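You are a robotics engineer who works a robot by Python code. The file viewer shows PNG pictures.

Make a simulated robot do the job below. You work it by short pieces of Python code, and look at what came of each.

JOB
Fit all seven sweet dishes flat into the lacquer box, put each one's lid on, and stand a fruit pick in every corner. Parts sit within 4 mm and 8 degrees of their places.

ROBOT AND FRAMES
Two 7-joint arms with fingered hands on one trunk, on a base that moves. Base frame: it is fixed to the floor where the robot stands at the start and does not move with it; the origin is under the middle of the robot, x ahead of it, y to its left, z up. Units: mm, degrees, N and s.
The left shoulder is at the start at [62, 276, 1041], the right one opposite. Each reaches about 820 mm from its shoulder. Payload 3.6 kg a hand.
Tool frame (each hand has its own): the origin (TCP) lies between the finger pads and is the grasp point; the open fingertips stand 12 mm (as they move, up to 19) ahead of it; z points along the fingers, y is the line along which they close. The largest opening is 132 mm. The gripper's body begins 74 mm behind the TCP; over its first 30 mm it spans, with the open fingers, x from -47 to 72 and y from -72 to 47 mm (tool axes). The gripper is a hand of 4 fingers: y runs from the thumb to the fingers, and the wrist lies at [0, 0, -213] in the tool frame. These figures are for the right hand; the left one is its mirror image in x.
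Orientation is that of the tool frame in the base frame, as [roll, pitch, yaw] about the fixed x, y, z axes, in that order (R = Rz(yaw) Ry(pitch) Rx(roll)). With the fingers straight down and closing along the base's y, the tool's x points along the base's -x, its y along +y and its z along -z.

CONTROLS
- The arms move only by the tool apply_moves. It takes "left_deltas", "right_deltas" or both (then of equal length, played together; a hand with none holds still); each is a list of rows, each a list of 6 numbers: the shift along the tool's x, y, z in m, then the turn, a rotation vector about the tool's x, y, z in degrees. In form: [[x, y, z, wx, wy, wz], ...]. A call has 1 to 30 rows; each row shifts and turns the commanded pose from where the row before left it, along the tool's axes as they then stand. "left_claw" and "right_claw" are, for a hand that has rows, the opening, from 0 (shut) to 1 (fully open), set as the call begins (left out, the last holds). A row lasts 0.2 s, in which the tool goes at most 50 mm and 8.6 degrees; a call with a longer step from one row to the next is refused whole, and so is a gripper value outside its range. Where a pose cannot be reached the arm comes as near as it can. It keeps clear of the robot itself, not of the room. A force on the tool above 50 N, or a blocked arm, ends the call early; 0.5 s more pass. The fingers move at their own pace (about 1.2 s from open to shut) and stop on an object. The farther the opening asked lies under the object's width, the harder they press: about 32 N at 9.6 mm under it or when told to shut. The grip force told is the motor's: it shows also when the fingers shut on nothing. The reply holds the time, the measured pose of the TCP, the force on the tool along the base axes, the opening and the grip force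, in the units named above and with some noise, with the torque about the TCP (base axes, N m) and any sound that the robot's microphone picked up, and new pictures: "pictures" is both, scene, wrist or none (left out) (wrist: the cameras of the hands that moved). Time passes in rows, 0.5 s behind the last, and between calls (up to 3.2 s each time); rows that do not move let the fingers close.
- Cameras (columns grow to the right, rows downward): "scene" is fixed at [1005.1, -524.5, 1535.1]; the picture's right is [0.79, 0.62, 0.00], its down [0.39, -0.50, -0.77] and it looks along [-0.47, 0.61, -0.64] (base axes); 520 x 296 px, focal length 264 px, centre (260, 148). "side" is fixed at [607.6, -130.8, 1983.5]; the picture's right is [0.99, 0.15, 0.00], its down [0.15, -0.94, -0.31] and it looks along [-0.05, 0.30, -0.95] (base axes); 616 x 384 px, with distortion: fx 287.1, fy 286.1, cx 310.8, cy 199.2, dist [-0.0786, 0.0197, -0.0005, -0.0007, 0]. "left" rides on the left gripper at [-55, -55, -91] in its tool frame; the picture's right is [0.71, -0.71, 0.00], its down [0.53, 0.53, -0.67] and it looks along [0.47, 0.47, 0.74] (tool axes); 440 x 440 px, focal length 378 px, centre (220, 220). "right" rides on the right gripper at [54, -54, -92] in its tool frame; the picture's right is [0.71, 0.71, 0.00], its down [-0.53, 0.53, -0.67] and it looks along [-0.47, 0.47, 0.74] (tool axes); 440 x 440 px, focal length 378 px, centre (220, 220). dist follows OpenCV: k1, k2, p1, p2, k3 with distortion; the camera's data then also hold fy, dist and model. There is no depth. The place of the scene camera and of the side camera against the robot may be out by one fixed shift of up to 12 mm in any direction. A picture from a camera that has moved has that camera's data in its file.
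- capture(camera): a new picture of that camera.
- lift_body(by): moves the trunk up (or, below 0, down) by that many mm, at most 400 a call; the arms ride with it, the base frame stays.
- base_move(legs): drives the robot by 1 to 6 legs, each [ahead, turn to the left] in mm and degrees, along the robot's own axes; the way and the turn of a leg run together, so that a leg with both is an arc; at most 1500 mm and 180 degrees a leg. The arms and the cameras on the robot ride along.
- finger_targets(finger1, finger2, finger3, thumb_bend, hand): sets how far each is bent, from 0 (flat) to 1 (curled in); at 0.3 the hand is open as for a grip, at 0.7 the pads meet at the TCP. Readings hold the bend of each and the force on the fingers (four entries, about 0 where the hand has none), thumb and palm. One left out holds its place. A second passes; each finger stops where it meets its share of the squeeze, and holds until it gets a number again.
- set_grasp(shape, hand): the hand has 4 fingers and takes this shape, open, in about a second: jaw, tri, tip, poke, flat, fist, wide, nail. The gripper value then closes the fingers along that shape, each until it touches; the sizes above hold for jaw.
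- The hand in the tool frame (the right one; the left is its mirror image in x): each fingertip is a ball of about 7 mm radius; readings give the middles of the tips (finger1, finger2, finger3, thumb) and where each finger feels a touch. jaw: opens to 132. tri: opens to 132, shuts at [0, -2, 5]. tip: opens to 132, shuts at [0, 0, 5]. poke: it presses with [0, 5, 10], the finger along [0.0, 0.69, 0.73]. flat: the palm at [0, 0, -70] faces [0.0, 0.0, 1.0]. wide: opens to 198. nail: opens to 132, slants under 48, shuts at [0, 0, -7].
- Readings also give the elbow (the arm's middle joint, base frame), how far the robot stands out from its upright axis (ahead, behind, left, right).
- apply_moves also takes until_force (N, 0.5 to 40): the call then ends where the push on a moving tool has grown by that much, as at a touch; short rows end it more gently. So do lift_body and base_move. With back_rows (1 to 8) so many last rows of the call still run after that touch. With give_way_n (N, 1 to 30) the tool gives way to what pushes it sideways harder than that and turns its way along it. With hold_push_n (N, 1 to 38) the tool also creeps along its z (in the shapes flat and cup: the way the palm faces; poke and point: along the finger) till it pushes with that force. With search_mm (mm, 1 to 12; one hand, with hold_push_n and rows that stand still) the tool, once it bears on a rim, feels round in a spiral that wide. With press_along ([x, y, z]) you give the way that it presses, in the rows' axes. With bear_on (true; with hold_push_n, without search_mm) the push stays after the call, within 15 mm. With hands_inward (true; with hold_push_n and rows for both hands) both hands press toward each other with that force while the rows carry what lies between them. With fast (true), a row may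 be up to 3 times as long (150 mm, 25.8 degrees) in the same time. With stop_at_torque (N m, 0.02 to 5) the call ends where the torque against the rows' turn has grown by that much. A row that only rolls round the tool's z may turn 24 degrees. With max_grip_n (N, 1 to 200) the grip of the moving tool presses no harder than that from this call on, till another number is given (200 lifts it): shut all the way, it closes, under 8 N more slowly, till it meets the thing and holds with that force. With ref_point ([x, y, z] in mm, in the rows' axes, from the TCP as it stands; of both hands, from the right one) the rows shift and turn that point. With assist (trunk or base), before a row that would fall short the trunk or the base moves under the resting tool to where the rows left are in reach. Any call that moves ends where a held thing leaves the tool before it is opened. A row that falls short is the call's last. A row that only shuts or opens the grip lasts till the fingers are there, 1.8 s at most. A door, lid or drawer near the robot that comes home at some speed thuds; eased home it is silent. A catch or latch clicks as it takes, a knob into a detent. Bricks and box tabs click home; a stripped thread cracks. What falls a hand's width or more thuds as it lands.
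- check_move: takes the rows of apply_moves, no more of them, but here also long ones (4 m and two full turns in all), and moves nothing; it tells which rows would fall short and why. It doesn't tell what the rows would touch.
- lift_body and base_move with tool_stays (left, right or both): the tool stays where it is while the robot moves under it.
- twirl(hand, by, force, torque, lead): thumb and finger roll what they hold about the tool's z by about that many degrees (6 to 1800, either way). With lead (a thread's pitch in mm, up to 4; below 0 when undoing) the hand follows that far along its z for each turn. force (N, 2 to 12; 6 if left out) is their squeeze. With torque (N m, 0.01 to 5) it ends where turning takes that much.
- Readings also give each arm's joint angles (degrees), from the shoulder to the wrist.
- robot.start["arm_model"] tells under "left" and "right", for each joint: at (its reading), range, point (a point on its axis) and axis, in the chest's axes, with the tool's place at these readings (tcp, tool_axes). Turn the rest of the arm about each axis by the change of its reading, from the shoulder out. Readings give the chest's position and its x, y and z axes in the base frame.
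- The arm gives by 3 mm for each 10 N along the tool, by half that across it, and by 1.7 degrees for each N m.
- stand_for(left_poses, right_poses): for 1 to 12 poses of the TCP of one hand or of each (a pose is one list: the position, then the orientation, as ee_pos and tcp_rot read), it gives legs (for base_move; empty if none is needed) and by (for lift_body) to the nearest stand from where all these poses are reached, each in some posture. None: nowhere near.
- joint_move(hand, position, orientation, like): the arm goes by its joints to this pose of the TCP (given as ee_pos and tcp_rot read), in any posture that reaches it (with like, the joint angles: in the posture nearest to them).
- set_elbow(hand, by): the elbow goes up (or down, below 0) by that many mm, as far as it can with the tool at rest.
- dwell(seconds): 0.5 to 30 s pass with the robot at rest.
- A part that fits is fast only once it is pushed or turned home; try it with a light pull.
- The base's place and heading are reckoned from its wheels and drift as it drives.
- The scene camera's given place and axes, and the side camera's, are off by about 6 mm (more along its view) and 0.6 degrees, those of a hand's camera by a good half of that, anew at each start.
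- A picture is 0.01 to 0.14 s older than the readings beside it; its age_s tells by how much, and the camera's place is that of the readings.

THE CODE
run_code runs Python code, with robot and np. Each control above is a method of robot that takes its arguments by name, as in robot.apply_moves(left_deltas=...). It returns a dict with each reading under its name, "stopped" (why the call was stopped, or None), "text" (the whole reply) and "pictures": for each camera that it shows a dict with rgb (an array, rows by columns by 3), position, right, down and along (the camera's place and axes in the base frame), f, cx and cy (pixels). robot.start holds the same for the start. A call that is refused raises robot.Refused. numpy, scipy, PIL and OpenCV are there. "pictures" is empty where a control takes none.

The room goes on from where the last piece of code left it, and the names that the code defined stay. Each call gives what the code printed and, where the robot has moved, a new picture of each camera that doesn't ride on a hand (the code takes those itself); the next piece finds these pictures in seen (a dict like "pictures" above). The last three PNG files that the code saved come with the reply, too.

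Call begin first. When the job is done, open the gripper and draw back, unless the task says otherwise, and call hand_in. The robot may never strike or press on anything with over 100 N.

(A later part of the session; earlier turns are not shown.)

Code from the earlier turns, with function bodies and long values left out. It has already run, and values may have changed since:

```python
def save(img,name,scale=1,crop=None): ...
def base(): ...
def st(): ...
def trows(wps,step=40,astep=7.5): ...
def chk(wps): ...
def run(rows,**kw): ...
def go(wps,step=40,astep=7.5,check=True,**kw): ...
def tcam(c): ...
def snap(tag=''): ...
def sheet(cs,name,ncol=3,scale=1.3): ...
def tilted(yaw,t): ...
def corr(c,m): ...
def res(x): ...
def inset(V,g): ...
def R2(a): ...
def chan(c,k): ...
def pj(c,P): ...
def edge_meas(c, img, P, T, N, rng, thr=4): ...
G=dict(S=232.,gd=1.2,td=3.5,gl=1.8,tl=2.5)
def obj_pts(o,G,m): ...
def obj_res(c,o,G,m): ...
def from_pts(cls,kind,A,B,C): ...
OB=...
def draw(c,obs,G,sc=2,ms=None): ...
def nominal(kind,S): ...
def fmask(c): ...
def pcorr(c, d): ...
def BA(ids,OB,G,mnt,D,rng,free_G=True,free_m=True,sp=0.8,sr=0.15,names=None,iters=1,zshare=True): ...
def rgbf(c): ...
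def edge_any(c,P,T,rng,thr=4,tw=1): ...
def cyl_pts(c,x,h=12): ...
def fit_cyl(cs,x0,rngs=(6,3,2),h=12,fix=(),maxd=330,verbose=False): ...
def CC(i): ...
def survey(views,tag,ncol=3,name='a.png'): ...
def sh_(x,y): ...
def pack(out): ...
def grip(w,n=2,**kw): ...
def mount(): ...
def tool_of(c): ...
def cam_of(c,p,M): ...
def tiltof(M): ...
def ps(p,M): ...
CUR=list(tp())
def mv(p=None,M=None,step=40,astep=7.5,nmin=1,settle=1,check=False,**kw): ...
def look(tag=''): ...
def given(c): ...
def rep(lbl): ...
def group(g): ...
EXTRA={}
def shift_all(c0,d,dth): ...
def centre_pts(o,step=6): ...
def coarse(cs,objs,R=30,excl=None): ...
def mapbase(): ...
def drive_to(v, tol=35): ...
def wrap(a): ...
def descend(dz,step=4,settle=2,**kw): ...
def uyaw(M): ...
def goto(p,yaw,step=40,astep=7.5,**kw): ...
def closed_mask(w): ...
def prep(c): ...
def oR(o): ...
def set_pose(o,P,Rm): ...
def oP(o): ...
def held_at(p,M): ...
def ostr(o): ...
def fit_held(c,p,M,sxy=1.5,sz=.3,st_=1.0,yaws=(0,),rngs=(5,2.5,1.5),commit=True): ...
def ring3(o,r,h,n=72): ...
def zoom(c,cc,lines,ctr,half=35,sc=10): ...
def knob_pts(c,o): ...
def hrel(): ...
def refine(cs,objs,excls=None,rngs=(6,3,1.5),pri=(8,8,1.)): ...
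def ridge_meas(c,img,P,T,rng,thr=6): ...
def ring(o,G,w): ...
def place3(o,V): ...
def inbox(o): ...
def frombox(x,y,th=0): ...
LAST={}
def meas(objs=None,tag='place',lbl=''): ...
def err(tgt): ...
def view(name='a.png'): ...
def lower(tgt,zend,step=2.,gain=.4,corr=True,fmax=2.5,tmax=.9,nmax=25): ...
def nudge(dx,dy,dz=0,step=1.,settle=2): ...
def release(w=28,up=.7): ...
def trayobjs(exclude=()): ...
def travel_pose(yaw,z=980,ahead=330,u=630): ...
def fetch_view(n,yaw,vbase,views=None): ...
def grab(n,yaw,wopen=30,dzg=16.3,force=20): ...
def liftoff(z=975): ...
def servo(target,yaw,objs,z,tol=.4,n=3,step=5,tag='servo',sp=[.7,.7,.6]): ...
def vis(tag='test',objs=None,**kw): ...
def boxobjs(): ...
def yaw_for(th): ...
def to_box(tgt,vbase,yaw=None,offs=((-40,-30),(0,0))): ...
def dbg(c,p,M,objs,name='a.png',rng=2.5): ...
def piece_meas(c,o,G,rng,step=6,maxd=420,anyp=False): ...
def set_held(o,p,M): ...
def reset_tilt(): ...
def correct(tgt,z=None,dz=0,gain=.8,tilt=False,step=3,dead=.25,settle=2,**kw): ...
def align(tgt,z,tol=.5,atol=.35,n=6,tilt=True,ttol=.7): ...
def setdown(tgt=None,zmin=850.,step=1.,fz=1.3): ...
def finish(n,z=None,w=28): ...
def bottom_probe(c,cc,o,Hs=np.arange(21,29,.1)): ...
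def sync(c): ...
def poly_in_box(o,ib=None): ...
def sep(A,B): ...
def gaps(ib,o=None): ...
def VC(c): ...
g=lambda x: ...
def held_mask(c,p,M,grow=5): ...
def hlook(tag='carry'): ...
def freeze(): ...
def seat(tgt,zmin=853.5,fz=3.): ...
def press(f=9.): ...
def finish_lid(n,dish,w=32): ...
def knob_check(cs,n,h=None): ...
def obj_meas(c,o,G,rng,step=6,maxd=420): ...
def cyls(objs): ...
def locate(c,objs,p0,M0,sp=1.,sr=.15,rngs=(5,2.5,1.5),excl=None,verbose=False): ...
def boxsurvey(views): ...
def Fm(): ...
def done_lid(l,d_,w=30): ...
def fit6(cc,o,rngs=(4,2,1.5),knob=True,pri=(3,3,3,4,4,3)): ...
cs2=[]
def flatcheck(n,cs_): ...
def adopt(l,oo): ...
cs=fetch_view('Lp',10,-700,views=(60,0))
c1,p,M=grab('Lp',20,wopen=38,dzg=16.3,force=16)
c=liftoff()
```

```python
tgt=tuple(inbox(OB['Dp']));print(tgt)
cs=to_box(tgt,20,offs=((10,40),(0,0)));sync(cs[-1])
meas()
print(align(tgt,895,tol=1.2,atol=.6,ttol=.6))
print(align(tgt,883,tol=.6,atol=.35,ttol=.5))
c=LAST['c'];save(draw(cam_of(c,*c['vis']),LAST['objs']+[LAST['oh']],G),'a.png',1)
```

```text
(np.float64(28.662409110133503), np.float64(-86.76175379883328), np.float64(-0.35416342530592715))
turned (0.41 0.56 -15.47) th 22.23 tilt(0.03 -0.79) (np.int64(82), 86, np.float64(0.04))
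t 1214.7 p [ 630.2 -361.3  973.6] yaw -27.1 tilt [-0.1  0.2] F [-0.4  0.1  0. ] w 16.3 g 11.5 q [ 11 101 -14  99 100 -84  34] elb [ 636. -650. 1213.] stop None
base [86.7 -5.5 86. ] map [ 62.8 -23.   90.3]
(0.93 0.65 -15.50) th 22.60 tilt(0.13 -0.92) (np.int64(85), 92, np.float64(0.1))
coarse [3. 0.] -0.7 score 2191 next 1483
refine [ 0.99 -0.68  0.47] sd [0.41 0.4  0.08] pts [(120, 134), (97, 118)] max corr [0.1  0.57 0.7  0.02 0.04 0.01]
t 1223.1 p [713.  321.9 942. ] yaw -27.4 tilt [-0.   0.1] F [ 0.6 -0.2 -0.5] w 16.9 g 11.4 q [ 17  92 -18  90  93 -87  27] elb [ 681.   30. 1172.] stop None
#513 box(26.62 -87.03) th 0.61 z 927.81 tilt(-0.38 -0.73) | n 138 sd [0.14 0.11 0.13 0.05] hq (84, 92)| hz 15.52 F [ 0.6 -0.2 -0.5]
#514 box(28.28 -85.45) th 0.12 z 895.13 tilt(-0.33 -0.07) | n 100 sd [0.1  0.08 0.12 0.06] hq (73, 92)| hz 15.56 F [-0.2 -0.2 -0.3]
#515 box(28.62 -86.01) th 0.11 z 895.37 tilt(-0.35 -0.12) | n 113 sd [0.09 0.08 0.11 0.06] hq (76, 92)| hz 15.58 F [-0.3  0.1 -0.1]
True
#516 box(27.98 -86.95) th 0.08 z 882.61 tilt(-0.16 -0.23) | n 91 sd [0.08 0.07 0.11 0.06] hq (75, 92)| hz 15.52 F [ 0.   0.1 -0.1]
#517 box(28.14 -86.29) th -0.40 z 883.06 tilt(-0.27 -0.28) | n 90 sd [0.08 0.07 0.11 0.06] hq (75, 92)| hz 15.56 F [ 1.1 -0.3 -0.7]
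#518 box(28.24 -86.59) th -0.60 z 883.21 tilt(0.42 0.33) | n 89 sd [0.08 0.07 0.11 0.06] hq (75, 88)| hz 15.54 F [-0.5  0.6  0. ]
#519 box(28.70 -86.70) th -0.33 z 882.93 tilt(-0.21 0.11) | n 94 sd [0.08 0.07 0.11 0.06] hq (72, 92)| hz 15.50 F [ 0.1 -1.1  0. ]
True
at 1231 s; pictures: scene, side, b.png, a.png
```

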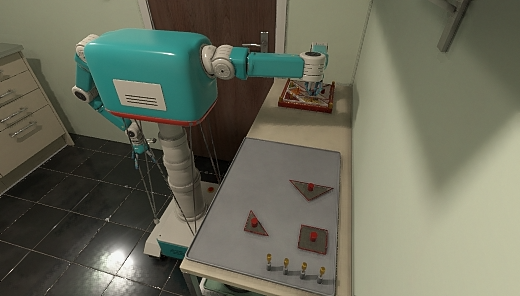

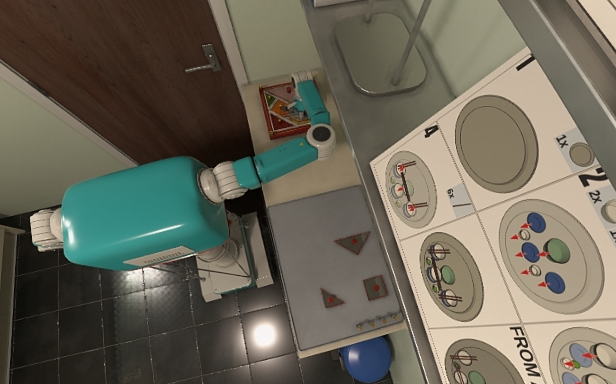

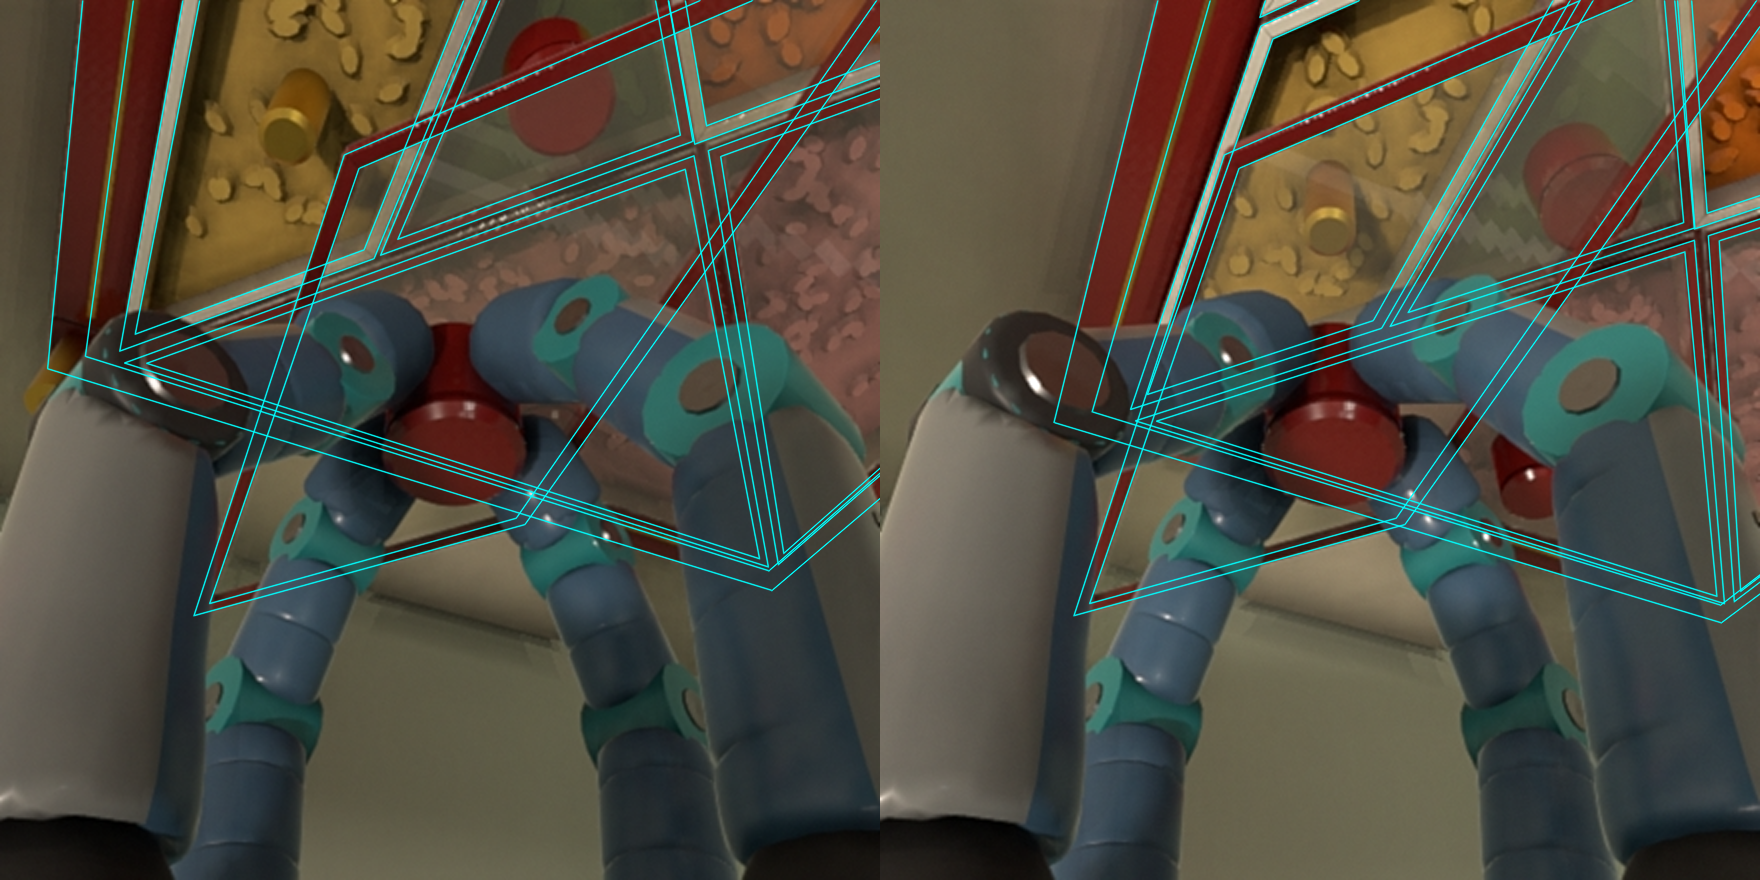

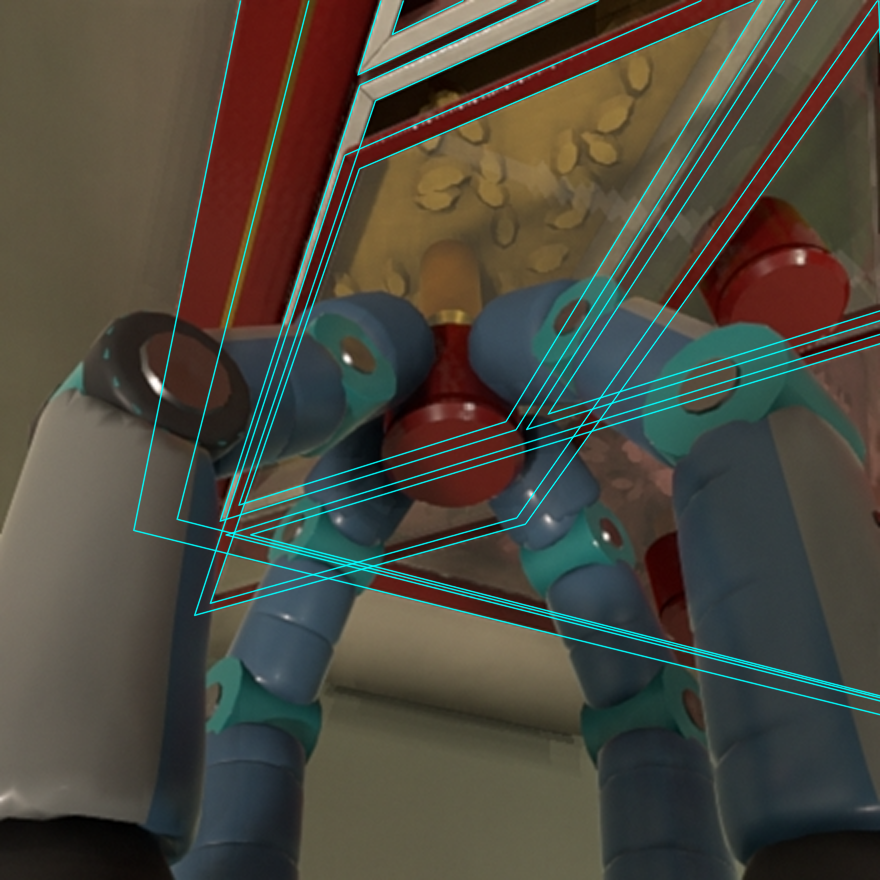

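```python
freeze()
print(lower(tgt,870,step=2.5,tmax=1.3))
print(lower(tgt,861.5,step=3,tmax=1.3))
print(align(tgt,861.5,tol=.45,atol=.25,tilt=False,n=5))
seat(tgt)
c=LAST['c'];save(draw(cam_of(c,*c['vis']),LAST['objs']+[LAST['oh']],G),'a.png',1)
```

```text
#520 box(28.89 -87.07) th -0.26 z 880.81 tilt(-0.14 0.09) | n 94 sd [0.08 0.07 0.1  0.06] hq (48, 62)| hz 15.47 F [-0.7 -0.8 -0.8]
#521 box(28.82 -87.69) th 0.07 z 878.42 tilt(-0.17 -0.01) | n 90 sd [0.08 0.07 0.1  0.06] hq (49, 64)| hz 15.52 F [-0.8  0.4 -0.8]
#522 box(28.75 -86.74) th 0.06 z 875.86 tilt(-0.12 0.03) | n 81 sd [0.08 0.07 0.11 0.06] hq (50, 64)| hz 15.52 F [0.4 0.2 0.7]
#523 box(29.55 -86.33) th 0.12 z 872.60 tilt(-0.13 -0.26) | n 77 sd [0.1  0.08 0.14 0.07] hq (50, 64)| hz 15.52 F [ 0.8 -0.8 -0.3]
#524 box(26.85 -86.66) th -0.31 z 872.00 tilt(-0.14 0.18) | n 76 sd [0.11 0.07 0.12 0.06] hq (52, 59)| hz 15.49 F [-0.3  0.3 -0.1]
#525 box(28.20 -86.77) th -0.39 z 869.92 tilt(-0.16 0.22) | n 77 sd [0.09 0.06 0.11 0.06] hq (53, 63)| hz 15.50 F [-0.4  0.2 -0.4]
depth
#526 box(29.32 -87.63) th -0.41 z 866.43 tilt(-0.15 0.03) | n 58 sd [0.14 0.08 0.24 0.07] hq (56, 64)| hz 15.45 F [ 0.4 -0.8 -0.4]
#527 box(28.59 -86.54) th -0.31 z 863.54 tilt(-0.16 0.15) | n 62 sd [0.13 0.07 0.19 0.07] hq (51, 64)| hz 15.46 F [ 0.3  0.3 -0.2]
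#528 box(27.92 -86.51) th -0.42 z 861.73 tilt(0.12 0.40) | n 63 sd [0.13 0.07 0.19 0.07] hq (46, 63)| hz 15.32 F [ 1.3 -0.3 -0.3]
depth
#529 box(27.97 -86.55) th -0.31 z 861.86 tilt(0.14 0.35) | n 60 sd [0.14 0.07 0.23 0.07] hq (41, 60)| hz 15.36 F [ 0.   0.  -0.3]
#530 box(28.67 -87.60) th -0.37 z 861.21 tilt(0.07 0.40) | n 70 sd [0.09 0.06 0.09 0.07] hq (51, 64)| hz 15.29 F [ 0.3  0.4 -1.1]
#531 box(28.81 -87.09) th -0.37 z 861.10 tilt(0.01 0.25) | n 59 sd [0.14 0.07 0.23 0.07] hq (54, 63)| hz 15.37 F [ 0.7 -0.5 -0.4]
True
#532 box(28.62 -86.61) th -0.34 z 859.49 tilt(-0.04 0.32) | n 70 sd [0.08 0.05 0.09 0.07] hq (53, 63)| hz 15.39 F [1.5 0.9 0.7]
#533 box(28.55 -86.16) th -0.35 z 858.81 tilt(-0.03 0.36) | n 77 sd [0.08 0.05 0.09 0.06] hq (55, 62)| hz 15.36 F [ 0.8 -0.7  0.1]
#534 box(28.96 -86.78) th -0.22 z 857.95 tilt(-0.19 0.24) | n 73 sd [0.08 0.05 0.08 0.06] hq (55, 61)| hz 15.44 F [-0.2 -0.7 -0.5]
#535 box(29.01 -86.38) th -0.14 z 857.17 tilt(-0.09 0.29) | n 74 sd [0.08 0.05 0.08 0.06] hq (54, 64)| hz 15.45 F [-0.1  1.2  0.9]
#536 box(29.20 -86.67) th -0.37 z 856.57 tilt(-0.01 0.33) | n 76 sd [0.08 0.05 0.08 0.06] hq (54, 62)| hz 15.39 F [ 0.  -0.4  0.1]
#537 box(29.14 -86.58) th -0.40 z 856.52 tilt(-0.06 0.29) | n 77 sd [0.08 0.05 0.08 0.06] hq (54, 62)| hz 15.42 F [ 0.3 -0.  -0.6]
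#538 box(29.27 -85.96) th -0.26 z 855.59 tilt(0.07 0.43) | n 78 sd [0.08 0.05 0.08 0.06] hq (52, 59)| hz 15.33 F [ 0.2 -0.6  2.2]
#539 box(29.29 -86.03) th -0.27 z 855.51 tilt(0.18 0.43) | n 73 sd [0.08 0.05 0.08 0.06] hq (47, 59)| hz 15.33 F [0.1 1.3 3.9]
at 1259 s; pictures: scene, side, a.png
```

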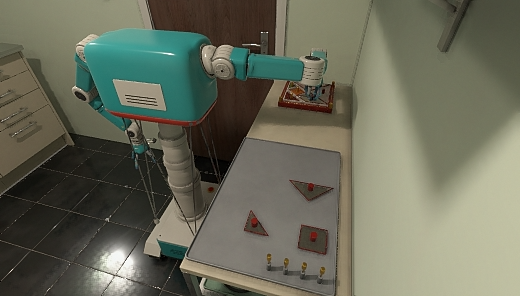

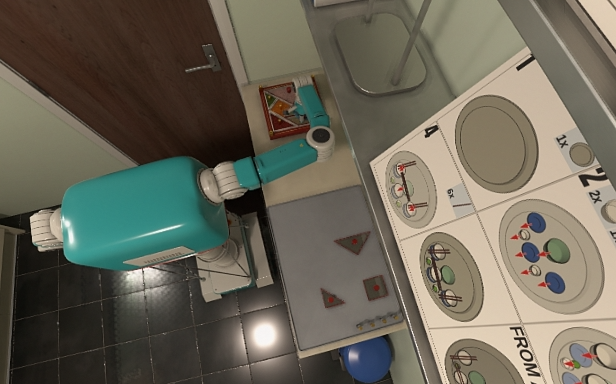

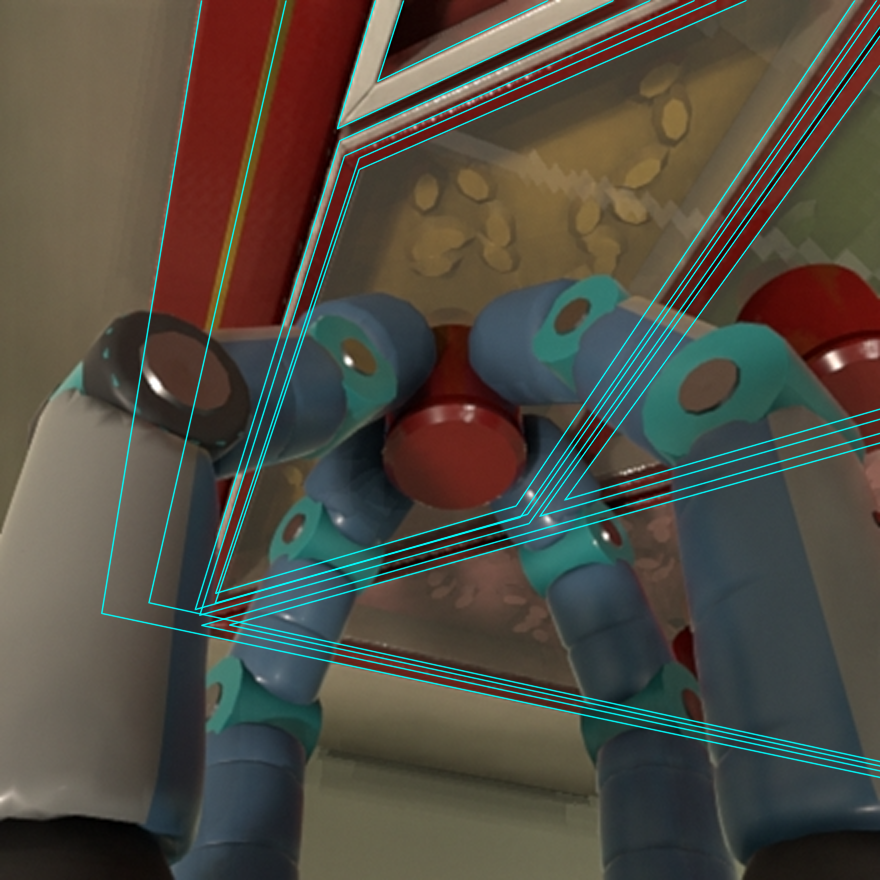

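```python
press()
done_lid('Lp','Dp',30)
def inspect_lid(n,yaws,z=940):
    o=OB[n];cs_=[]
    for y in yaws:
        a=np.radians(y+225);goto([o['x']+8*np.cos(a),o['y']+8*np.sin(a),z],y);cs_.append(look('box'))
    oth=[x for x in boxobjs() if x['name']!=n];refine(cs_,oth)
    for c in cs_: c['vis']=locate(c,oth,*c['vis'],sp=.6,sr=.07,rngs=(2,1.5))[:2]
    sync(cs_[-1]);oo=flatcheck(n,cs_);sheet([c['rgb'] for c in cs_],'a.png',len(cs_),4/len(cs_));return cs_,oo
cs,oo=inspect_lid('Lp',(-27,-95,60))
```

```text
OFF [716.6  322.23 869.9 ] yaw -29.00 tilt [0.44 0.79] wanted [715.9  321.42 864.48] yaw -28.93 tilt [0.31 0.67]
pressed #540 box(29.30 -85.51) th -0.37 z 854.89 tilt(0.10 0.30) | n 77 sd [0.08 0.05 0.08 0.06] hq (43, 55)| hz 15.38 F [-0.4 -2.4  9.2]
eased #541 box(29.00 -85.96) th -0.14 z 855.27 tilt(0.13 0.35) | n 74 sd [0.08 0.05 0.08 0.06] hq (44, 55)| hz 15.38 F [-0.8  0.4  3.5]
released 29.4 [0.0, 0.2, 0.0, 0.0, 0.1, 0.0] [-0.   0.2  0.1]
[ 28.99624302 -85.95891574  -0.14478219] [ 28.66240911 -86.7617538   -0.35416343]
OFF [707.57 318.72 934.7 ] yaw -26.90 tilt [-0.13  0.18] wanted [708.38 319.11 940.  ] yaw -27.00 tilt [0. 0.]
refine [-0.62 -0.39 -0.09] sd [0.33 0.33 0.05] pts [(240, 253), (193, 194), (380, 397)] max corr [0.61 0.75 0.47 0.08 0.08 0.04]
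Lp (715.73 321.20 856.06) th -5.32 tilt(-1.31 0.10) d [ 0.35  0.01 -0.14 -1.32  0.09  0.55] sd [0.09 0.06 0.17 0.6  0.26 0.06] (212, 216) corner z [856.69 856.74 855.43 855.39]
at 1283 s; pictures: scene, side, a.png
```

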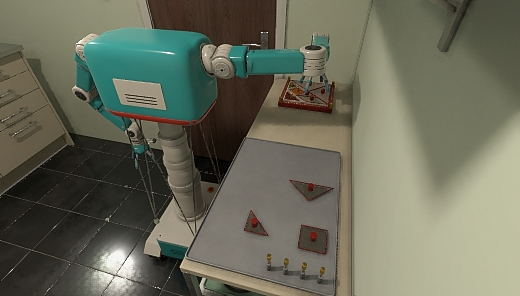

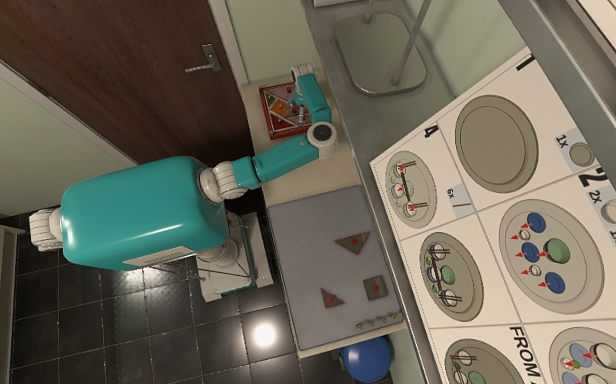

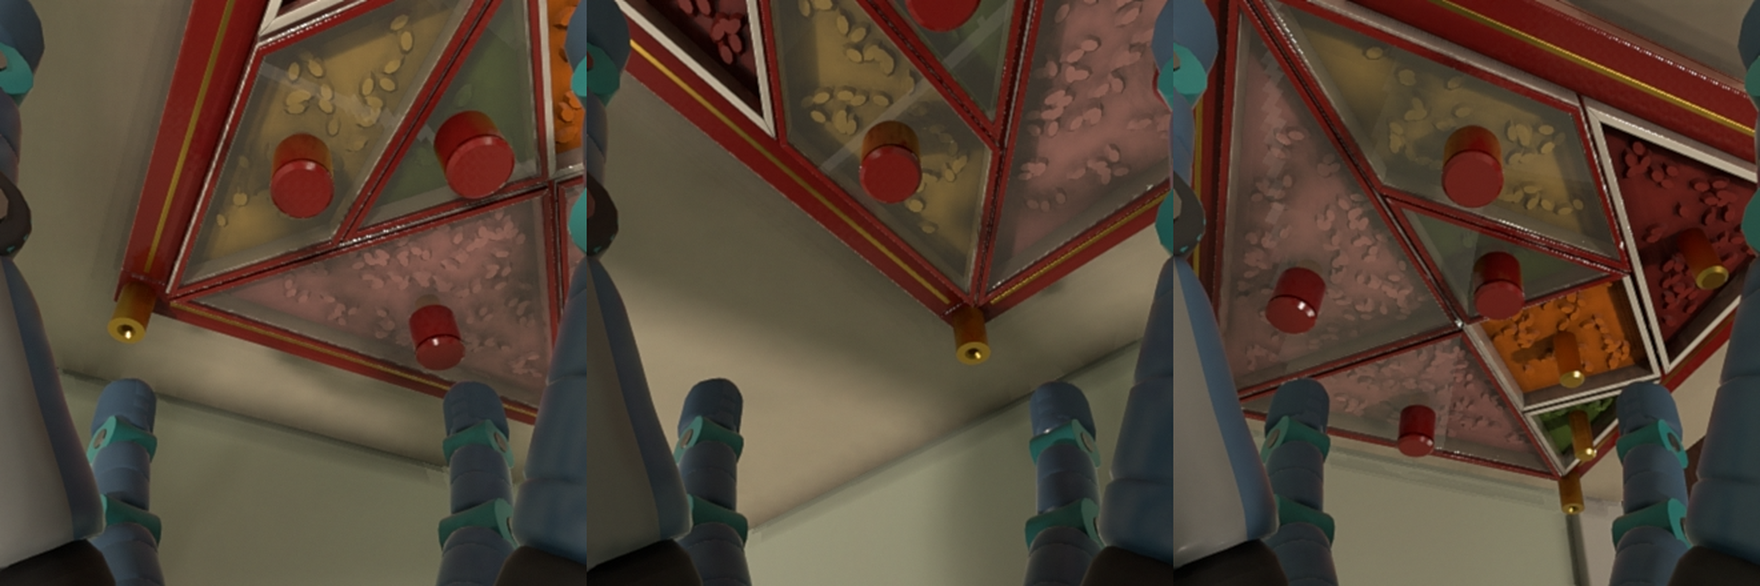

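```python
adopt('Lp',oo)
mv([CUR[0][0],CUR[0][1],985],step=25)
cs=fetch_view('Lq',-5,-760,views=(60,0));sync(cs[-1])
print(ostr(OB['Lq']),base(),mapbase());print({k:np.round(v,1) for k,v in EXTRA.items()})
sheet([draw(VC(c),trayobjs(),G) for c in cs],'a.png',2,.8)
```

```text
base [  37.9 -752.7   85.1] map [  72.7 -774.2   89.7]
coarse [ 2.5 -2. ] 0 score 3077 next 957
refine [-0.1   0.46 -0.23] sd [0.41 0.4  0.06] pts [(148, 151), (110, 110)] max corr [0.17 0.76 0.77 0.02 0.01 0.02]
(735.87 -458.25 830.14) th -5.51 tilt(0.00 0.00) [  37.82370833 -752.53276812   85.1       ] [  71.54615387 -775.38496901   89.93313801]
Traceback (most recent call last):
  File "code105", line 4, in <module>
    print(ostr(OB['Lq']),base(),mapbase());print({k:np.round(v,1) for k,v in EXTRA.items()})
                                                    ~~~~~~~~^^^^^
TypeError: unsupported operand type(s) for *: 'dict' and 'float'
at 1295 s; pictures: scene, side
```

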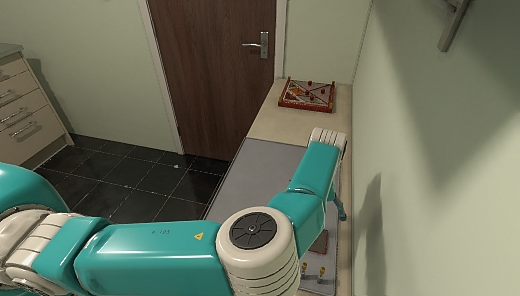

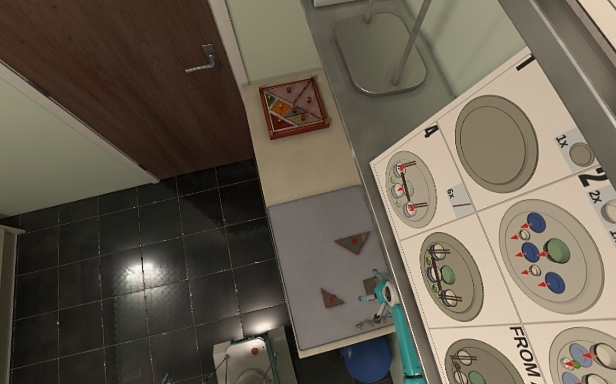

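```python
for k,v in EXTRA.items(): print(k,{a:(round(float(b),1) if isinstance(b,(int,float,np.floating)) else b) for a,b in v.items()})
sheet([draw(VC(c),trayobjs(),G) for c in cs],'a.png',2,.8)
```

```text
pick0 {'cls': 'pick', 'name': 'pick0', 'grp': 'tray', 'x': 618.9, 'y': -564.0, 'z': 892.6, 'th': -2.6}
hold0 {'cls': 'holder', 'name': 'hold0', 'grp': 'tray', 'x': 619.0, 'y': -564.3, 'z': 848.2, 'th': -2.6}
pick1 {'cls': 'pick', 'name': 'pick1', 'grp': 'tray', 'x': 663.5, 'y': -569.3, 'z': 892.4, 'th': -2.6}
hold1 {'cls': 'holder', 'name': 'hold1', 'grp': 'tray', 'x': 663.6, 'y': -568.6, 'z': 848.4, 'th': -2.6}
pick2 {'cls': 'pick', 'name': 'pick2', 'grp': 'tray', 'x': 708.1, 'y': -572.8, 'z': 892.2, 'th': -2.6}
hold2 {'cls': 'holder', 'name': 'hold2', 'grp': 'tray', 'x': 707.9, 'y': -567.5, 'z': 856.5, 'th': -2.6}
pick3 {'cls': 'pick', 'name': 'pick3', 'grp': 'tray', 'x': 752.6, 'y': -577.0, 'z': 892.2, 'th': -2.6}
hold3 {'cls': 'holder', 'name': 'hold3', 'grp': 'tray', 'x': 751.9, 'y': -574.0, 'z': 853.2, 'th': -2.6}
at 1295 s; pictures: a.png
```

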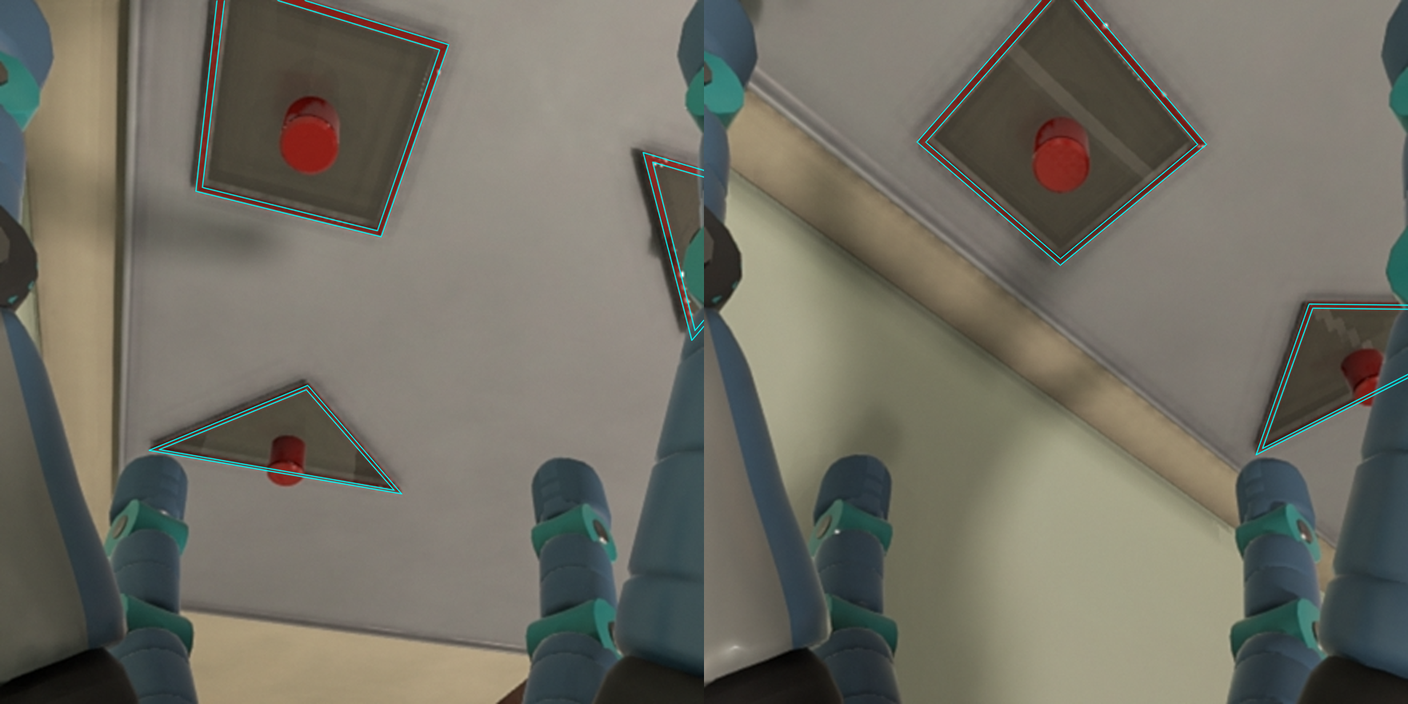

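```python
c1,p,M=grab('Lq',-5,wopen=38,dzg=16.3,force=16)
c=liftoff();sync(c)
sheet([draw(cam_of(c1,p,M),[held_at(p,M)],G),draw(cam_of(c,*given(c)),[held_at(*given(c))],G)],'a.png',2,.8)
```

```text
servo 547 [ 735.95 -458.02  874.65] yaw -4.74 tilt [ 0.2  -0.08] err [-0.08 -0.23 -0.21] n 34 [0.08 0.08 0.18]
  servo 548 [ 735.1  -458.43  847.9 ] yaw -4.77 tilt [ 0.17 -0.08] err [ 0.65  1.19 -1.46] n 28 [0.06 0.06 0.14]
  servo 549 [ 736.27 -457.96  847.27] yaw -4.75 tilt [ 0.14 -0.14] err [-0.52  0.72 -0.83] n 28 [0.06 0.06 0.13]
t 1303.3 p [ 735.3 -457.1  847.9] yaw -4.8 tilt [ 0.1 -0. ] F [ 0.1 -0.1  0.6] w 38.2 g 0.0 q [ 12  85 -21  73  89 -78 -12] elb [ 629. -719. 1122.] stop None
grip 16.8 [14.7, 14.1, 13.4, 0.0, 15.5, 0.0] [[13.7, -0.5, 4.1], [0.1, 15.0, 3.9], [-13.3, 0.0, 4.5], [0.1, -13.4, 4.7]]
(736.53 -457.18 831.46) th -5.10 tilt(0.45 -0.03) (np.int64(73), 81, np.float64(0.07)) (0.16 0.75 -15.81) th -0.35 tilt(0.30 0.13)
lifted (0.09 0.60 -15.81) th -0.36 tilt(-0.27 0.42) (np.int64(74), 81, np.float64(0.08)) [-0.  -0.3 -0.7]
up (0.09 0.58 -15.70) th -0.38 tilt(-0.36 0.24) (np.int64(79), 84, np.float64(0.06)) [-0.5 -0.4 -0.4]
at 1311 s; pictures: scene, side, a.png
```

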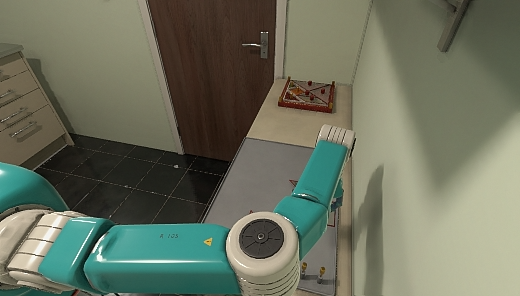

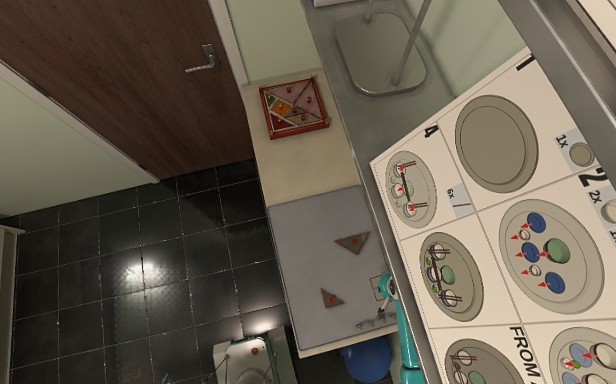

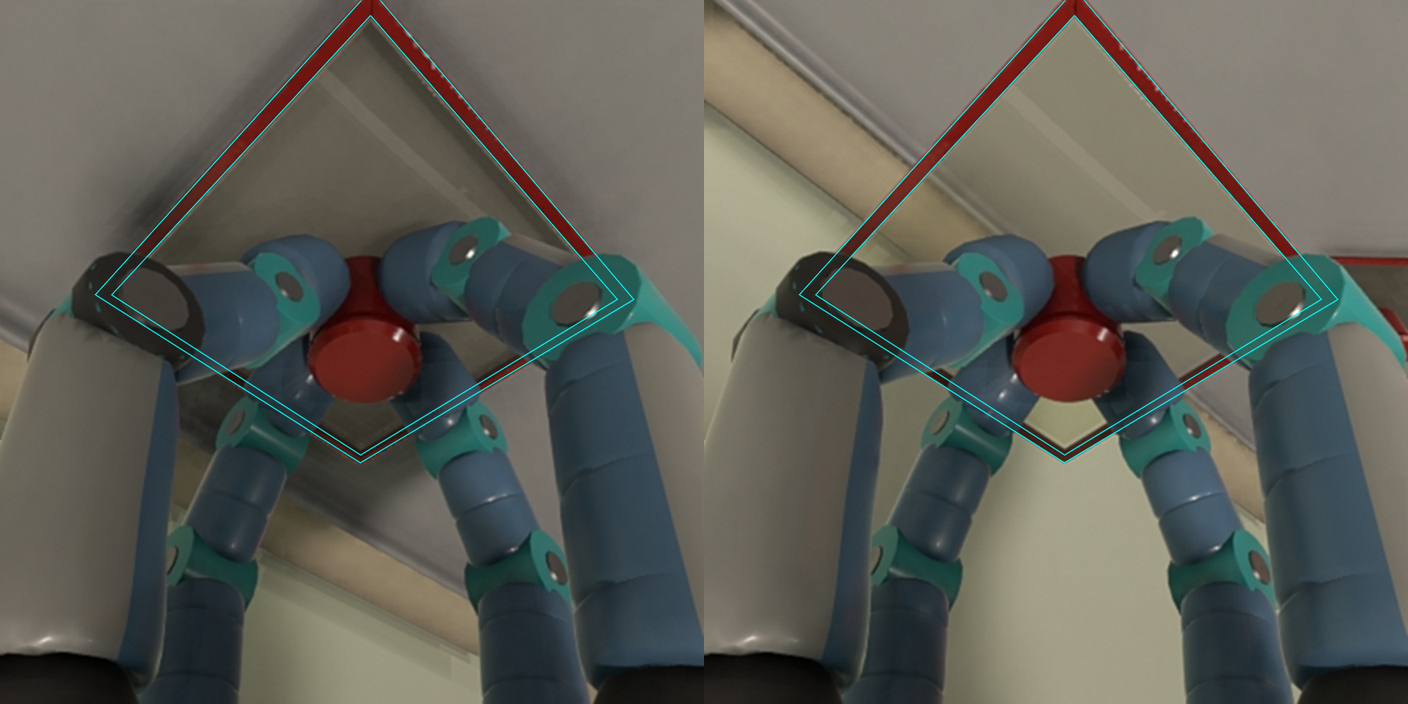

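```python
t_=inbox(OB['Dq']);tgt=(t_[0],t_[1],t_[2]-90);print(tgt)
cs=to_box(tgt,90,offs=((0,-30),(0,0)));sync(cs[-1])
meas()
print(align(tgt,895,tol=1.2,atol=.6,ttol=.6))
print(align(tgt,883,tol=.6,atol=.35,ttol=.5))
c=LAST['c'];save(draw(cam_of(c,*c['vis']),LAST['objs']+[LAST['oh']],G),'a.png',1)
```

```text
(np.float64(-56.633442617442476), np.float64(-0.12457823213847184), np.float64(-44.90280958626238))
turned (0.11 0.63 -15.74) th -0.33 tilt(-0.47 0.04) (np.int64(78), 82, np.float64(0.07))
t 1314.9 p [ 628.8 -432.4  975.8] yaw -50.3 tilt [-0.2 -0.1] F [-0.5 -0.3 -0.3] w 16.5 g 16.5 q [ 18  97 -17  97  97 -88  56] elb [ 628. -724. 1196.] stop None
base [103.7  56.8  85.1] map [69.  36.6 89.9]
(0.14 0.48 -15.39) th -0.60 tilt(-0.13 -0.26) (np.int64(79), 83, np.float64(0.11))
coarse [ -1.5 -13.5] 0 score 2980 next 1316
refine [-0.94  0.31 -0.06] sd [0.39 0.4  0.06] pts [(166, 176), (162, 168)] max corr [0.69 0.69 0.63 0.01 0.02 0.02]
t 1322.1 p [644.2 411.3 945.3] yaw -50.1 tilt [-0.1 -0.3] F [-0.4 -0.1  0.3] w 16.5 g 16.4 q [ 29  86 -23 100  88 -93  65] elb [ 692.  126. 1144.] stop None
#556 box(-55.42 9.85) th -44.80 z 929.72 tilt(-0.44 -0.28) | n 203 sd [0.07 0.11 0.11 0.03] hq (80, 83)| hz 15.35 F [-0.4 -0.1  0.3]
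#557 box(-56.33 2.57) th -44.68 z 894.39 tilt(0.35 0.10) | n 127 sd [0.05 0.07 0.15 0.04] hq (80, 84)| hz 15.33 F [ 0.2 -0.5  0. ]
#558 box(-56.83 1.04) th -44.66 z 894.91 tilt(0.37 0.17) | n 129 sd [0.05 0.08 0.14 0.04] hq (81, 84)| hz 15.29 F [-0.1 -0.2  0.1]
True
#559 box(-55.86 0.05) th -44.77 z 882.62 tilt(-0.01 0.03) | n 107 sd [0.05 0.07 0.15 0.05] hq (80, 84)| hz 15.28 F [0.3 0.3 0.3]
#560 box(-56.81 0.36) th -44.73 z 882.98 tilt(-0.09 0.07) | n 100 sd [0.05 0.07 0.15 0.05] hq (80, 84)| hz 15.28 F [-0.2  0.4  0.2]
True
at 1326 s; pictures: scene, side, b.png, a.png
```

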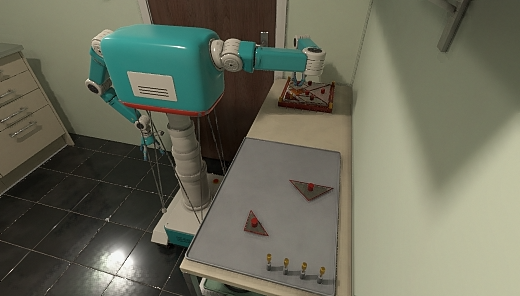

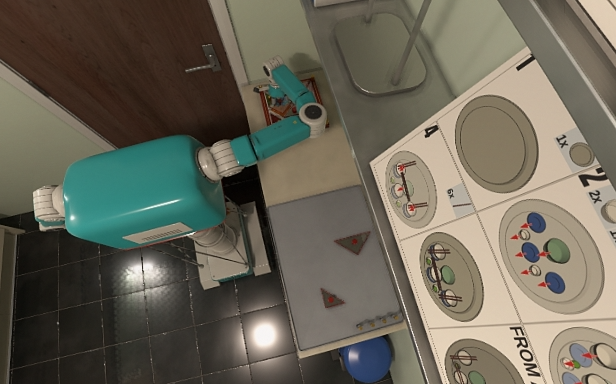

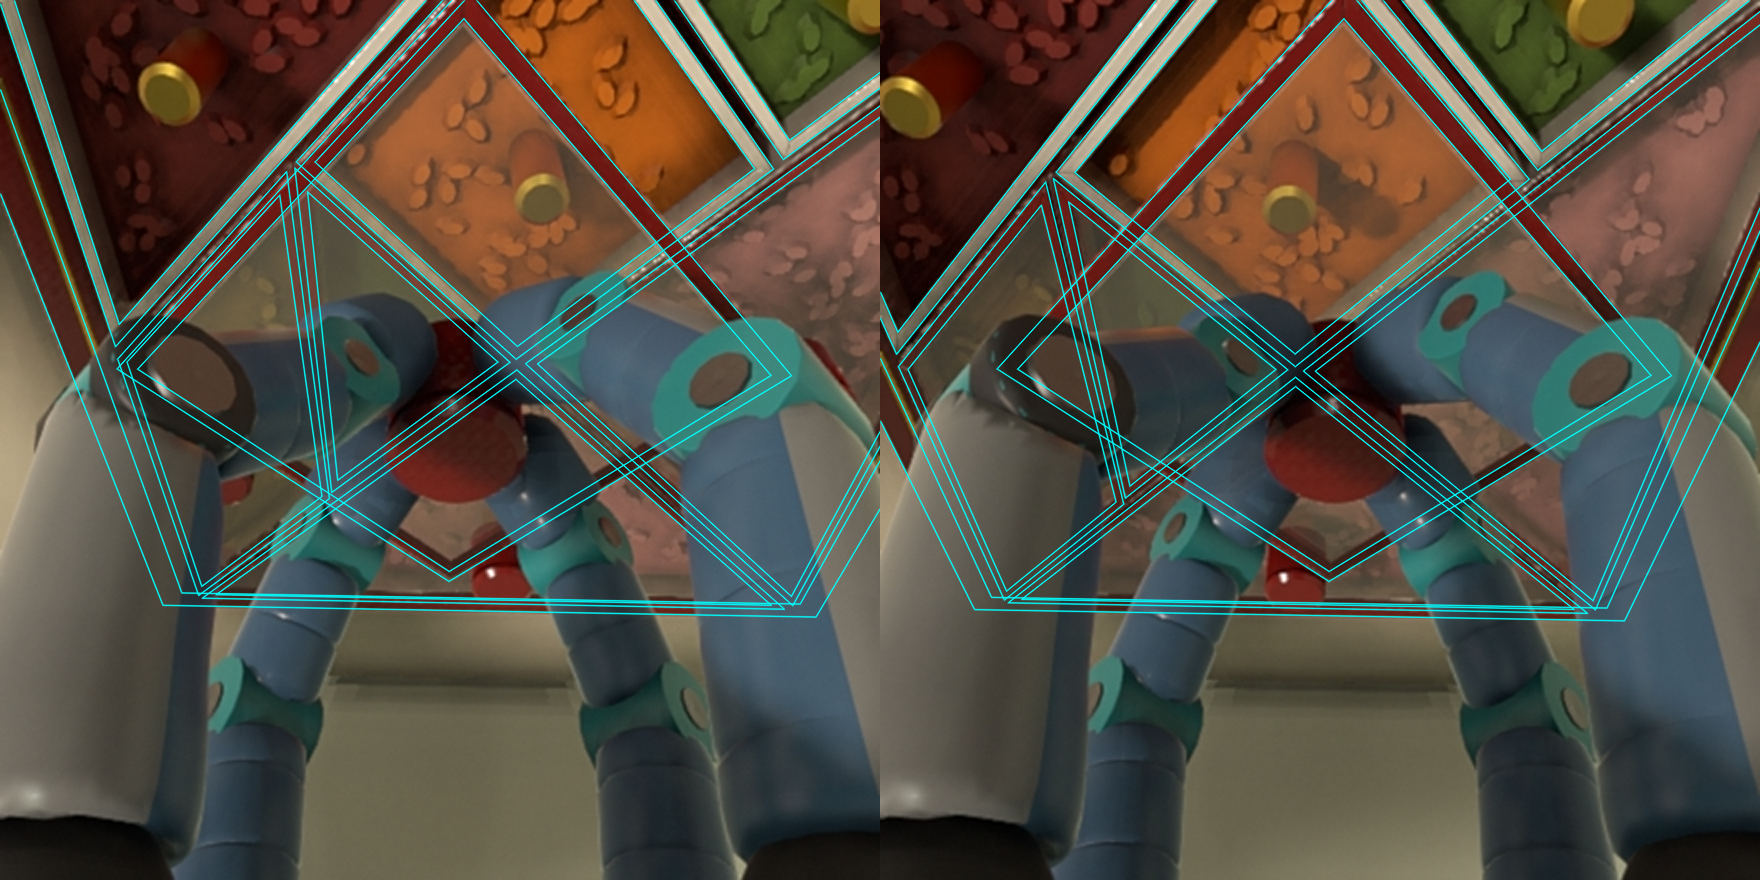

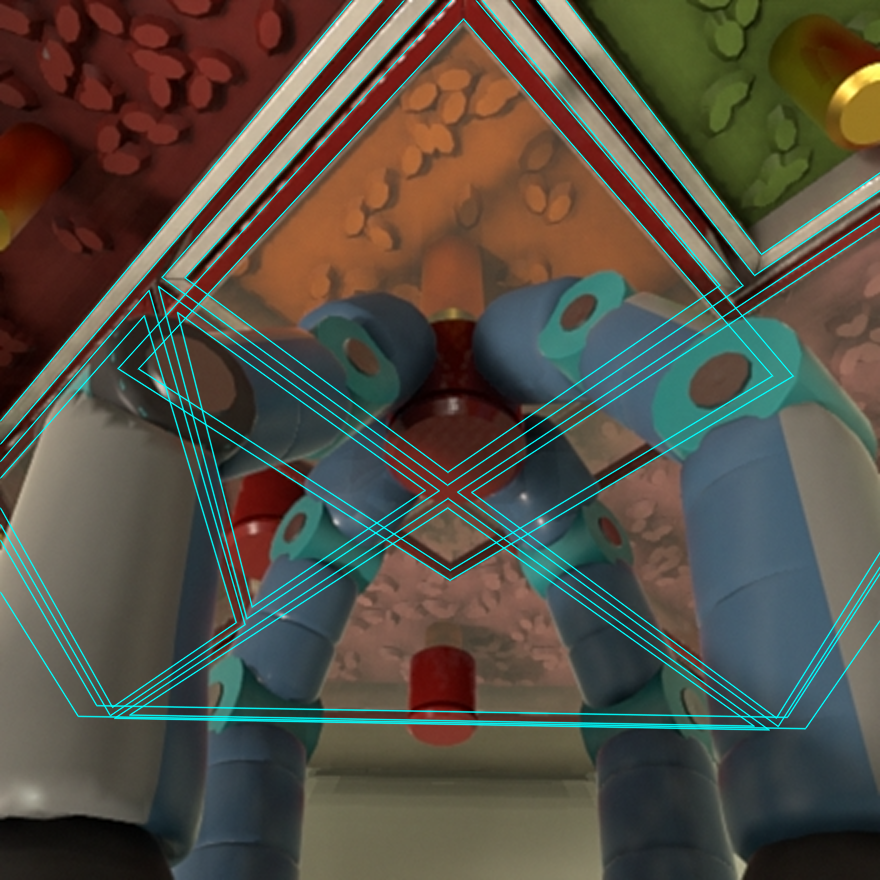

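```python
freeze()
print(lower(tgt,870,step=2.5,tmax=1.3))
print(lower(tgt,861.5,step=3,tmax=1.3))
print(align(tgt,861.5,tol=.45,atol=.25,tilt=False,n=5))
seat(tgt)
c=LAST['c'];save(draw(cam_of(c,*c['vis']),LAST['objs']+[LAST['oh']],G),'a.png',1)
```

```text
#561 box(-57.20 -0.49) th -44.80 z 880.54 tilt(-0.11 0.18) | n 90 sd [0.05 0.06 0.16 0.05] hq (63, 65)| hz 15.31 F [ 0.1 -0.8  0.3]
#562 box(-57.08 0.89) th -44.84 z 878.10 tilt(0.02 0.20) | n 82 sd [0.05 0.07 0.16 0.05] hq (60, 65)| hz 15.30 F [-0.3  0.7 -0.2]
#563 box(-56.41 -0.20) th -44.86 z 875.93 tilt(-0.03 0.16) | n 75 sd [0.05 0.06 0.16 0.05] hq (62, 65)| hz 15.30 F [-0.4  0.2 -0.2]
#564 box(-57.05 -0.89) th -44.83 z 872.92 tilt(-0.01 0.26) | n 82 sd [0.05 0.06 0.16 0.06] hq (62, 65)| hz 15.31 F [-0.7  0.2 -0.7]
#565 box(-56.30 -0.40) th -44.76 z 869.46 tilt(0.01 0.07) | n 67 sd [0.05 0.05 0.24 0.06] hq (62, 65)| hz 15.30 F [ 0.7 -0.5  0.1]
depth
#566 box(-56.66 0.09) th -44.71 z 866.89 tilt(0.04 0.31) | n 58 sd [0.05 0.05 0.25 0.06] hq (62, 65)| hz 15.29 F [ 0.1 -0.8 -0.2]
#567 box(-55.16 2.20) th -44.78 z 862.34 tilt(-0.13 0.21) | n 55 sd [0.05 0.05 0.19 0.06] hq (62, 65)| hz 15.29 F [-0.3  0.1 -1.2]
#568 box(-56.90 -1.34) th -44.72 z 861.53 tilt(-0.11 0.16) | n 54 sd [0.05 0.05 0.25 0.06] hq (63, 65)| hz 15.29 F [ 0.5  0.4 -0.5]
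depth
#569 box(-56.93 -1.36) th -44.72 z 861.50 tilt(-0.13 0.17) | n 56 sd [0.05 0.05 0.25 0.06] hq (64, 65)| hz 15.29 F [0.8 0.5 0.4]
#570 box(-57.81 -0.87) th -44.73 z 861.64 tilt(-0.06 0.13) | n 58 sd [0.05 0.05 0.25 0.06] hq (63, 65)| hz 15.29 F [-0.1  0.3  0. ]
#571 box(-57.71 -0.42) th -44.72 z 861.83 tilt(-0.07 0.13) | n 58 sd [0.05 0.05 0.25 0.06] hq (63, 65)| hz 15.29 F [-0.1  0.1 -0.8]
#572 box(-57.72 -0.41) th -44.68 z 861.81 tilt(-0.06 0.11) | n 56 sd [0.05 0.05 0.25 0.06] hq (62, 65)| hz 15.30 F [-0.5 -1.1  0. ]
#573 box(-56.82 0.06) th -44.64 z 860.94 tilt(-0.08 0.09) | n 52 sd [0.05 0.04 0.25 0.06] hq (63, 65)| hz 15.31 F [ 0.1 -0.3 -0.4]
False
#574 box(-56.63 -0.29) th -44.74 z 860.89 tilt(0.01 0.23) | n 58 sd [0.05 0.05 0.25 0.07] hq (63, 65)| hz 15.31 F [-0.4 -0.6 -0.1]
#575 box(-56.59 -0.35) th -44.75 z 860.91 tilt(-0.00 0.22) | n 55 sd [0.05 0.05 0.25 0.06] hq (63, 65)| hz 15.31 F [-0.2 -0.7 -0.6]
#576 box(-56.97 0.14) th -44.65 z 859.09 tilt(-0.07 0.18) | n 56 sd [0.05 0.04 0.25 0.06] hq (63, 65)| hz 15.30 F [-0.7 -0.4 -1.4]
#577 box(-56.98 0.48) th -44.70 z 857.47 tilt(-0.07 0.19) | n 52 sd [0.05 0.04 0.25 0.06] hq (63, 65)| hz 15.30 F [-0.7 -0.   0.5]
#578 box(-56.69 0.07) th -44.67 z 856.32 tilt(-0.05 0.10) | n 55 sd [0.05 0.04 0.25 0.06] hq (63, 65)| hz 15.30 F [-0.  -0.5  0.7]
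#579 box(-56.67 0.42) th -44.71 z 855.74 tilt(-0.14 0.17) | n 52 sd [0.05 0.04 0.25 0.06] hq (62, 65)| hz 15.30 F [-1.1  1.   0.2]
#580 box(-57.07 0.41) th -44.68 z 858.11 tilt(-0.12 0.08) | n 58 sd [0.04 0.04 0.12 0.05] hq (62, 65)| hz 15.29 F [-0.4  0.5  0.6]
#581 box(-55.41 1.64) th -44.54 z 854.07 tilt(-0.06 0.40) | n 54 sd [0.05 0.04 0.13 0.06] hq (64, 65)| hz 15.27 F [-1.1  0.8  1.1]
#582 box(-57.68 0.14) th -44.54 z 856.39 tilt(-0.07 0.08) | n 55 sd [0.05 0.04 0.13 0.05] hq (62, 65)| hz 15.23 F [ 0.4 -0.7  4. ]
at 1348 s; pictures: scene, side, a.png
```

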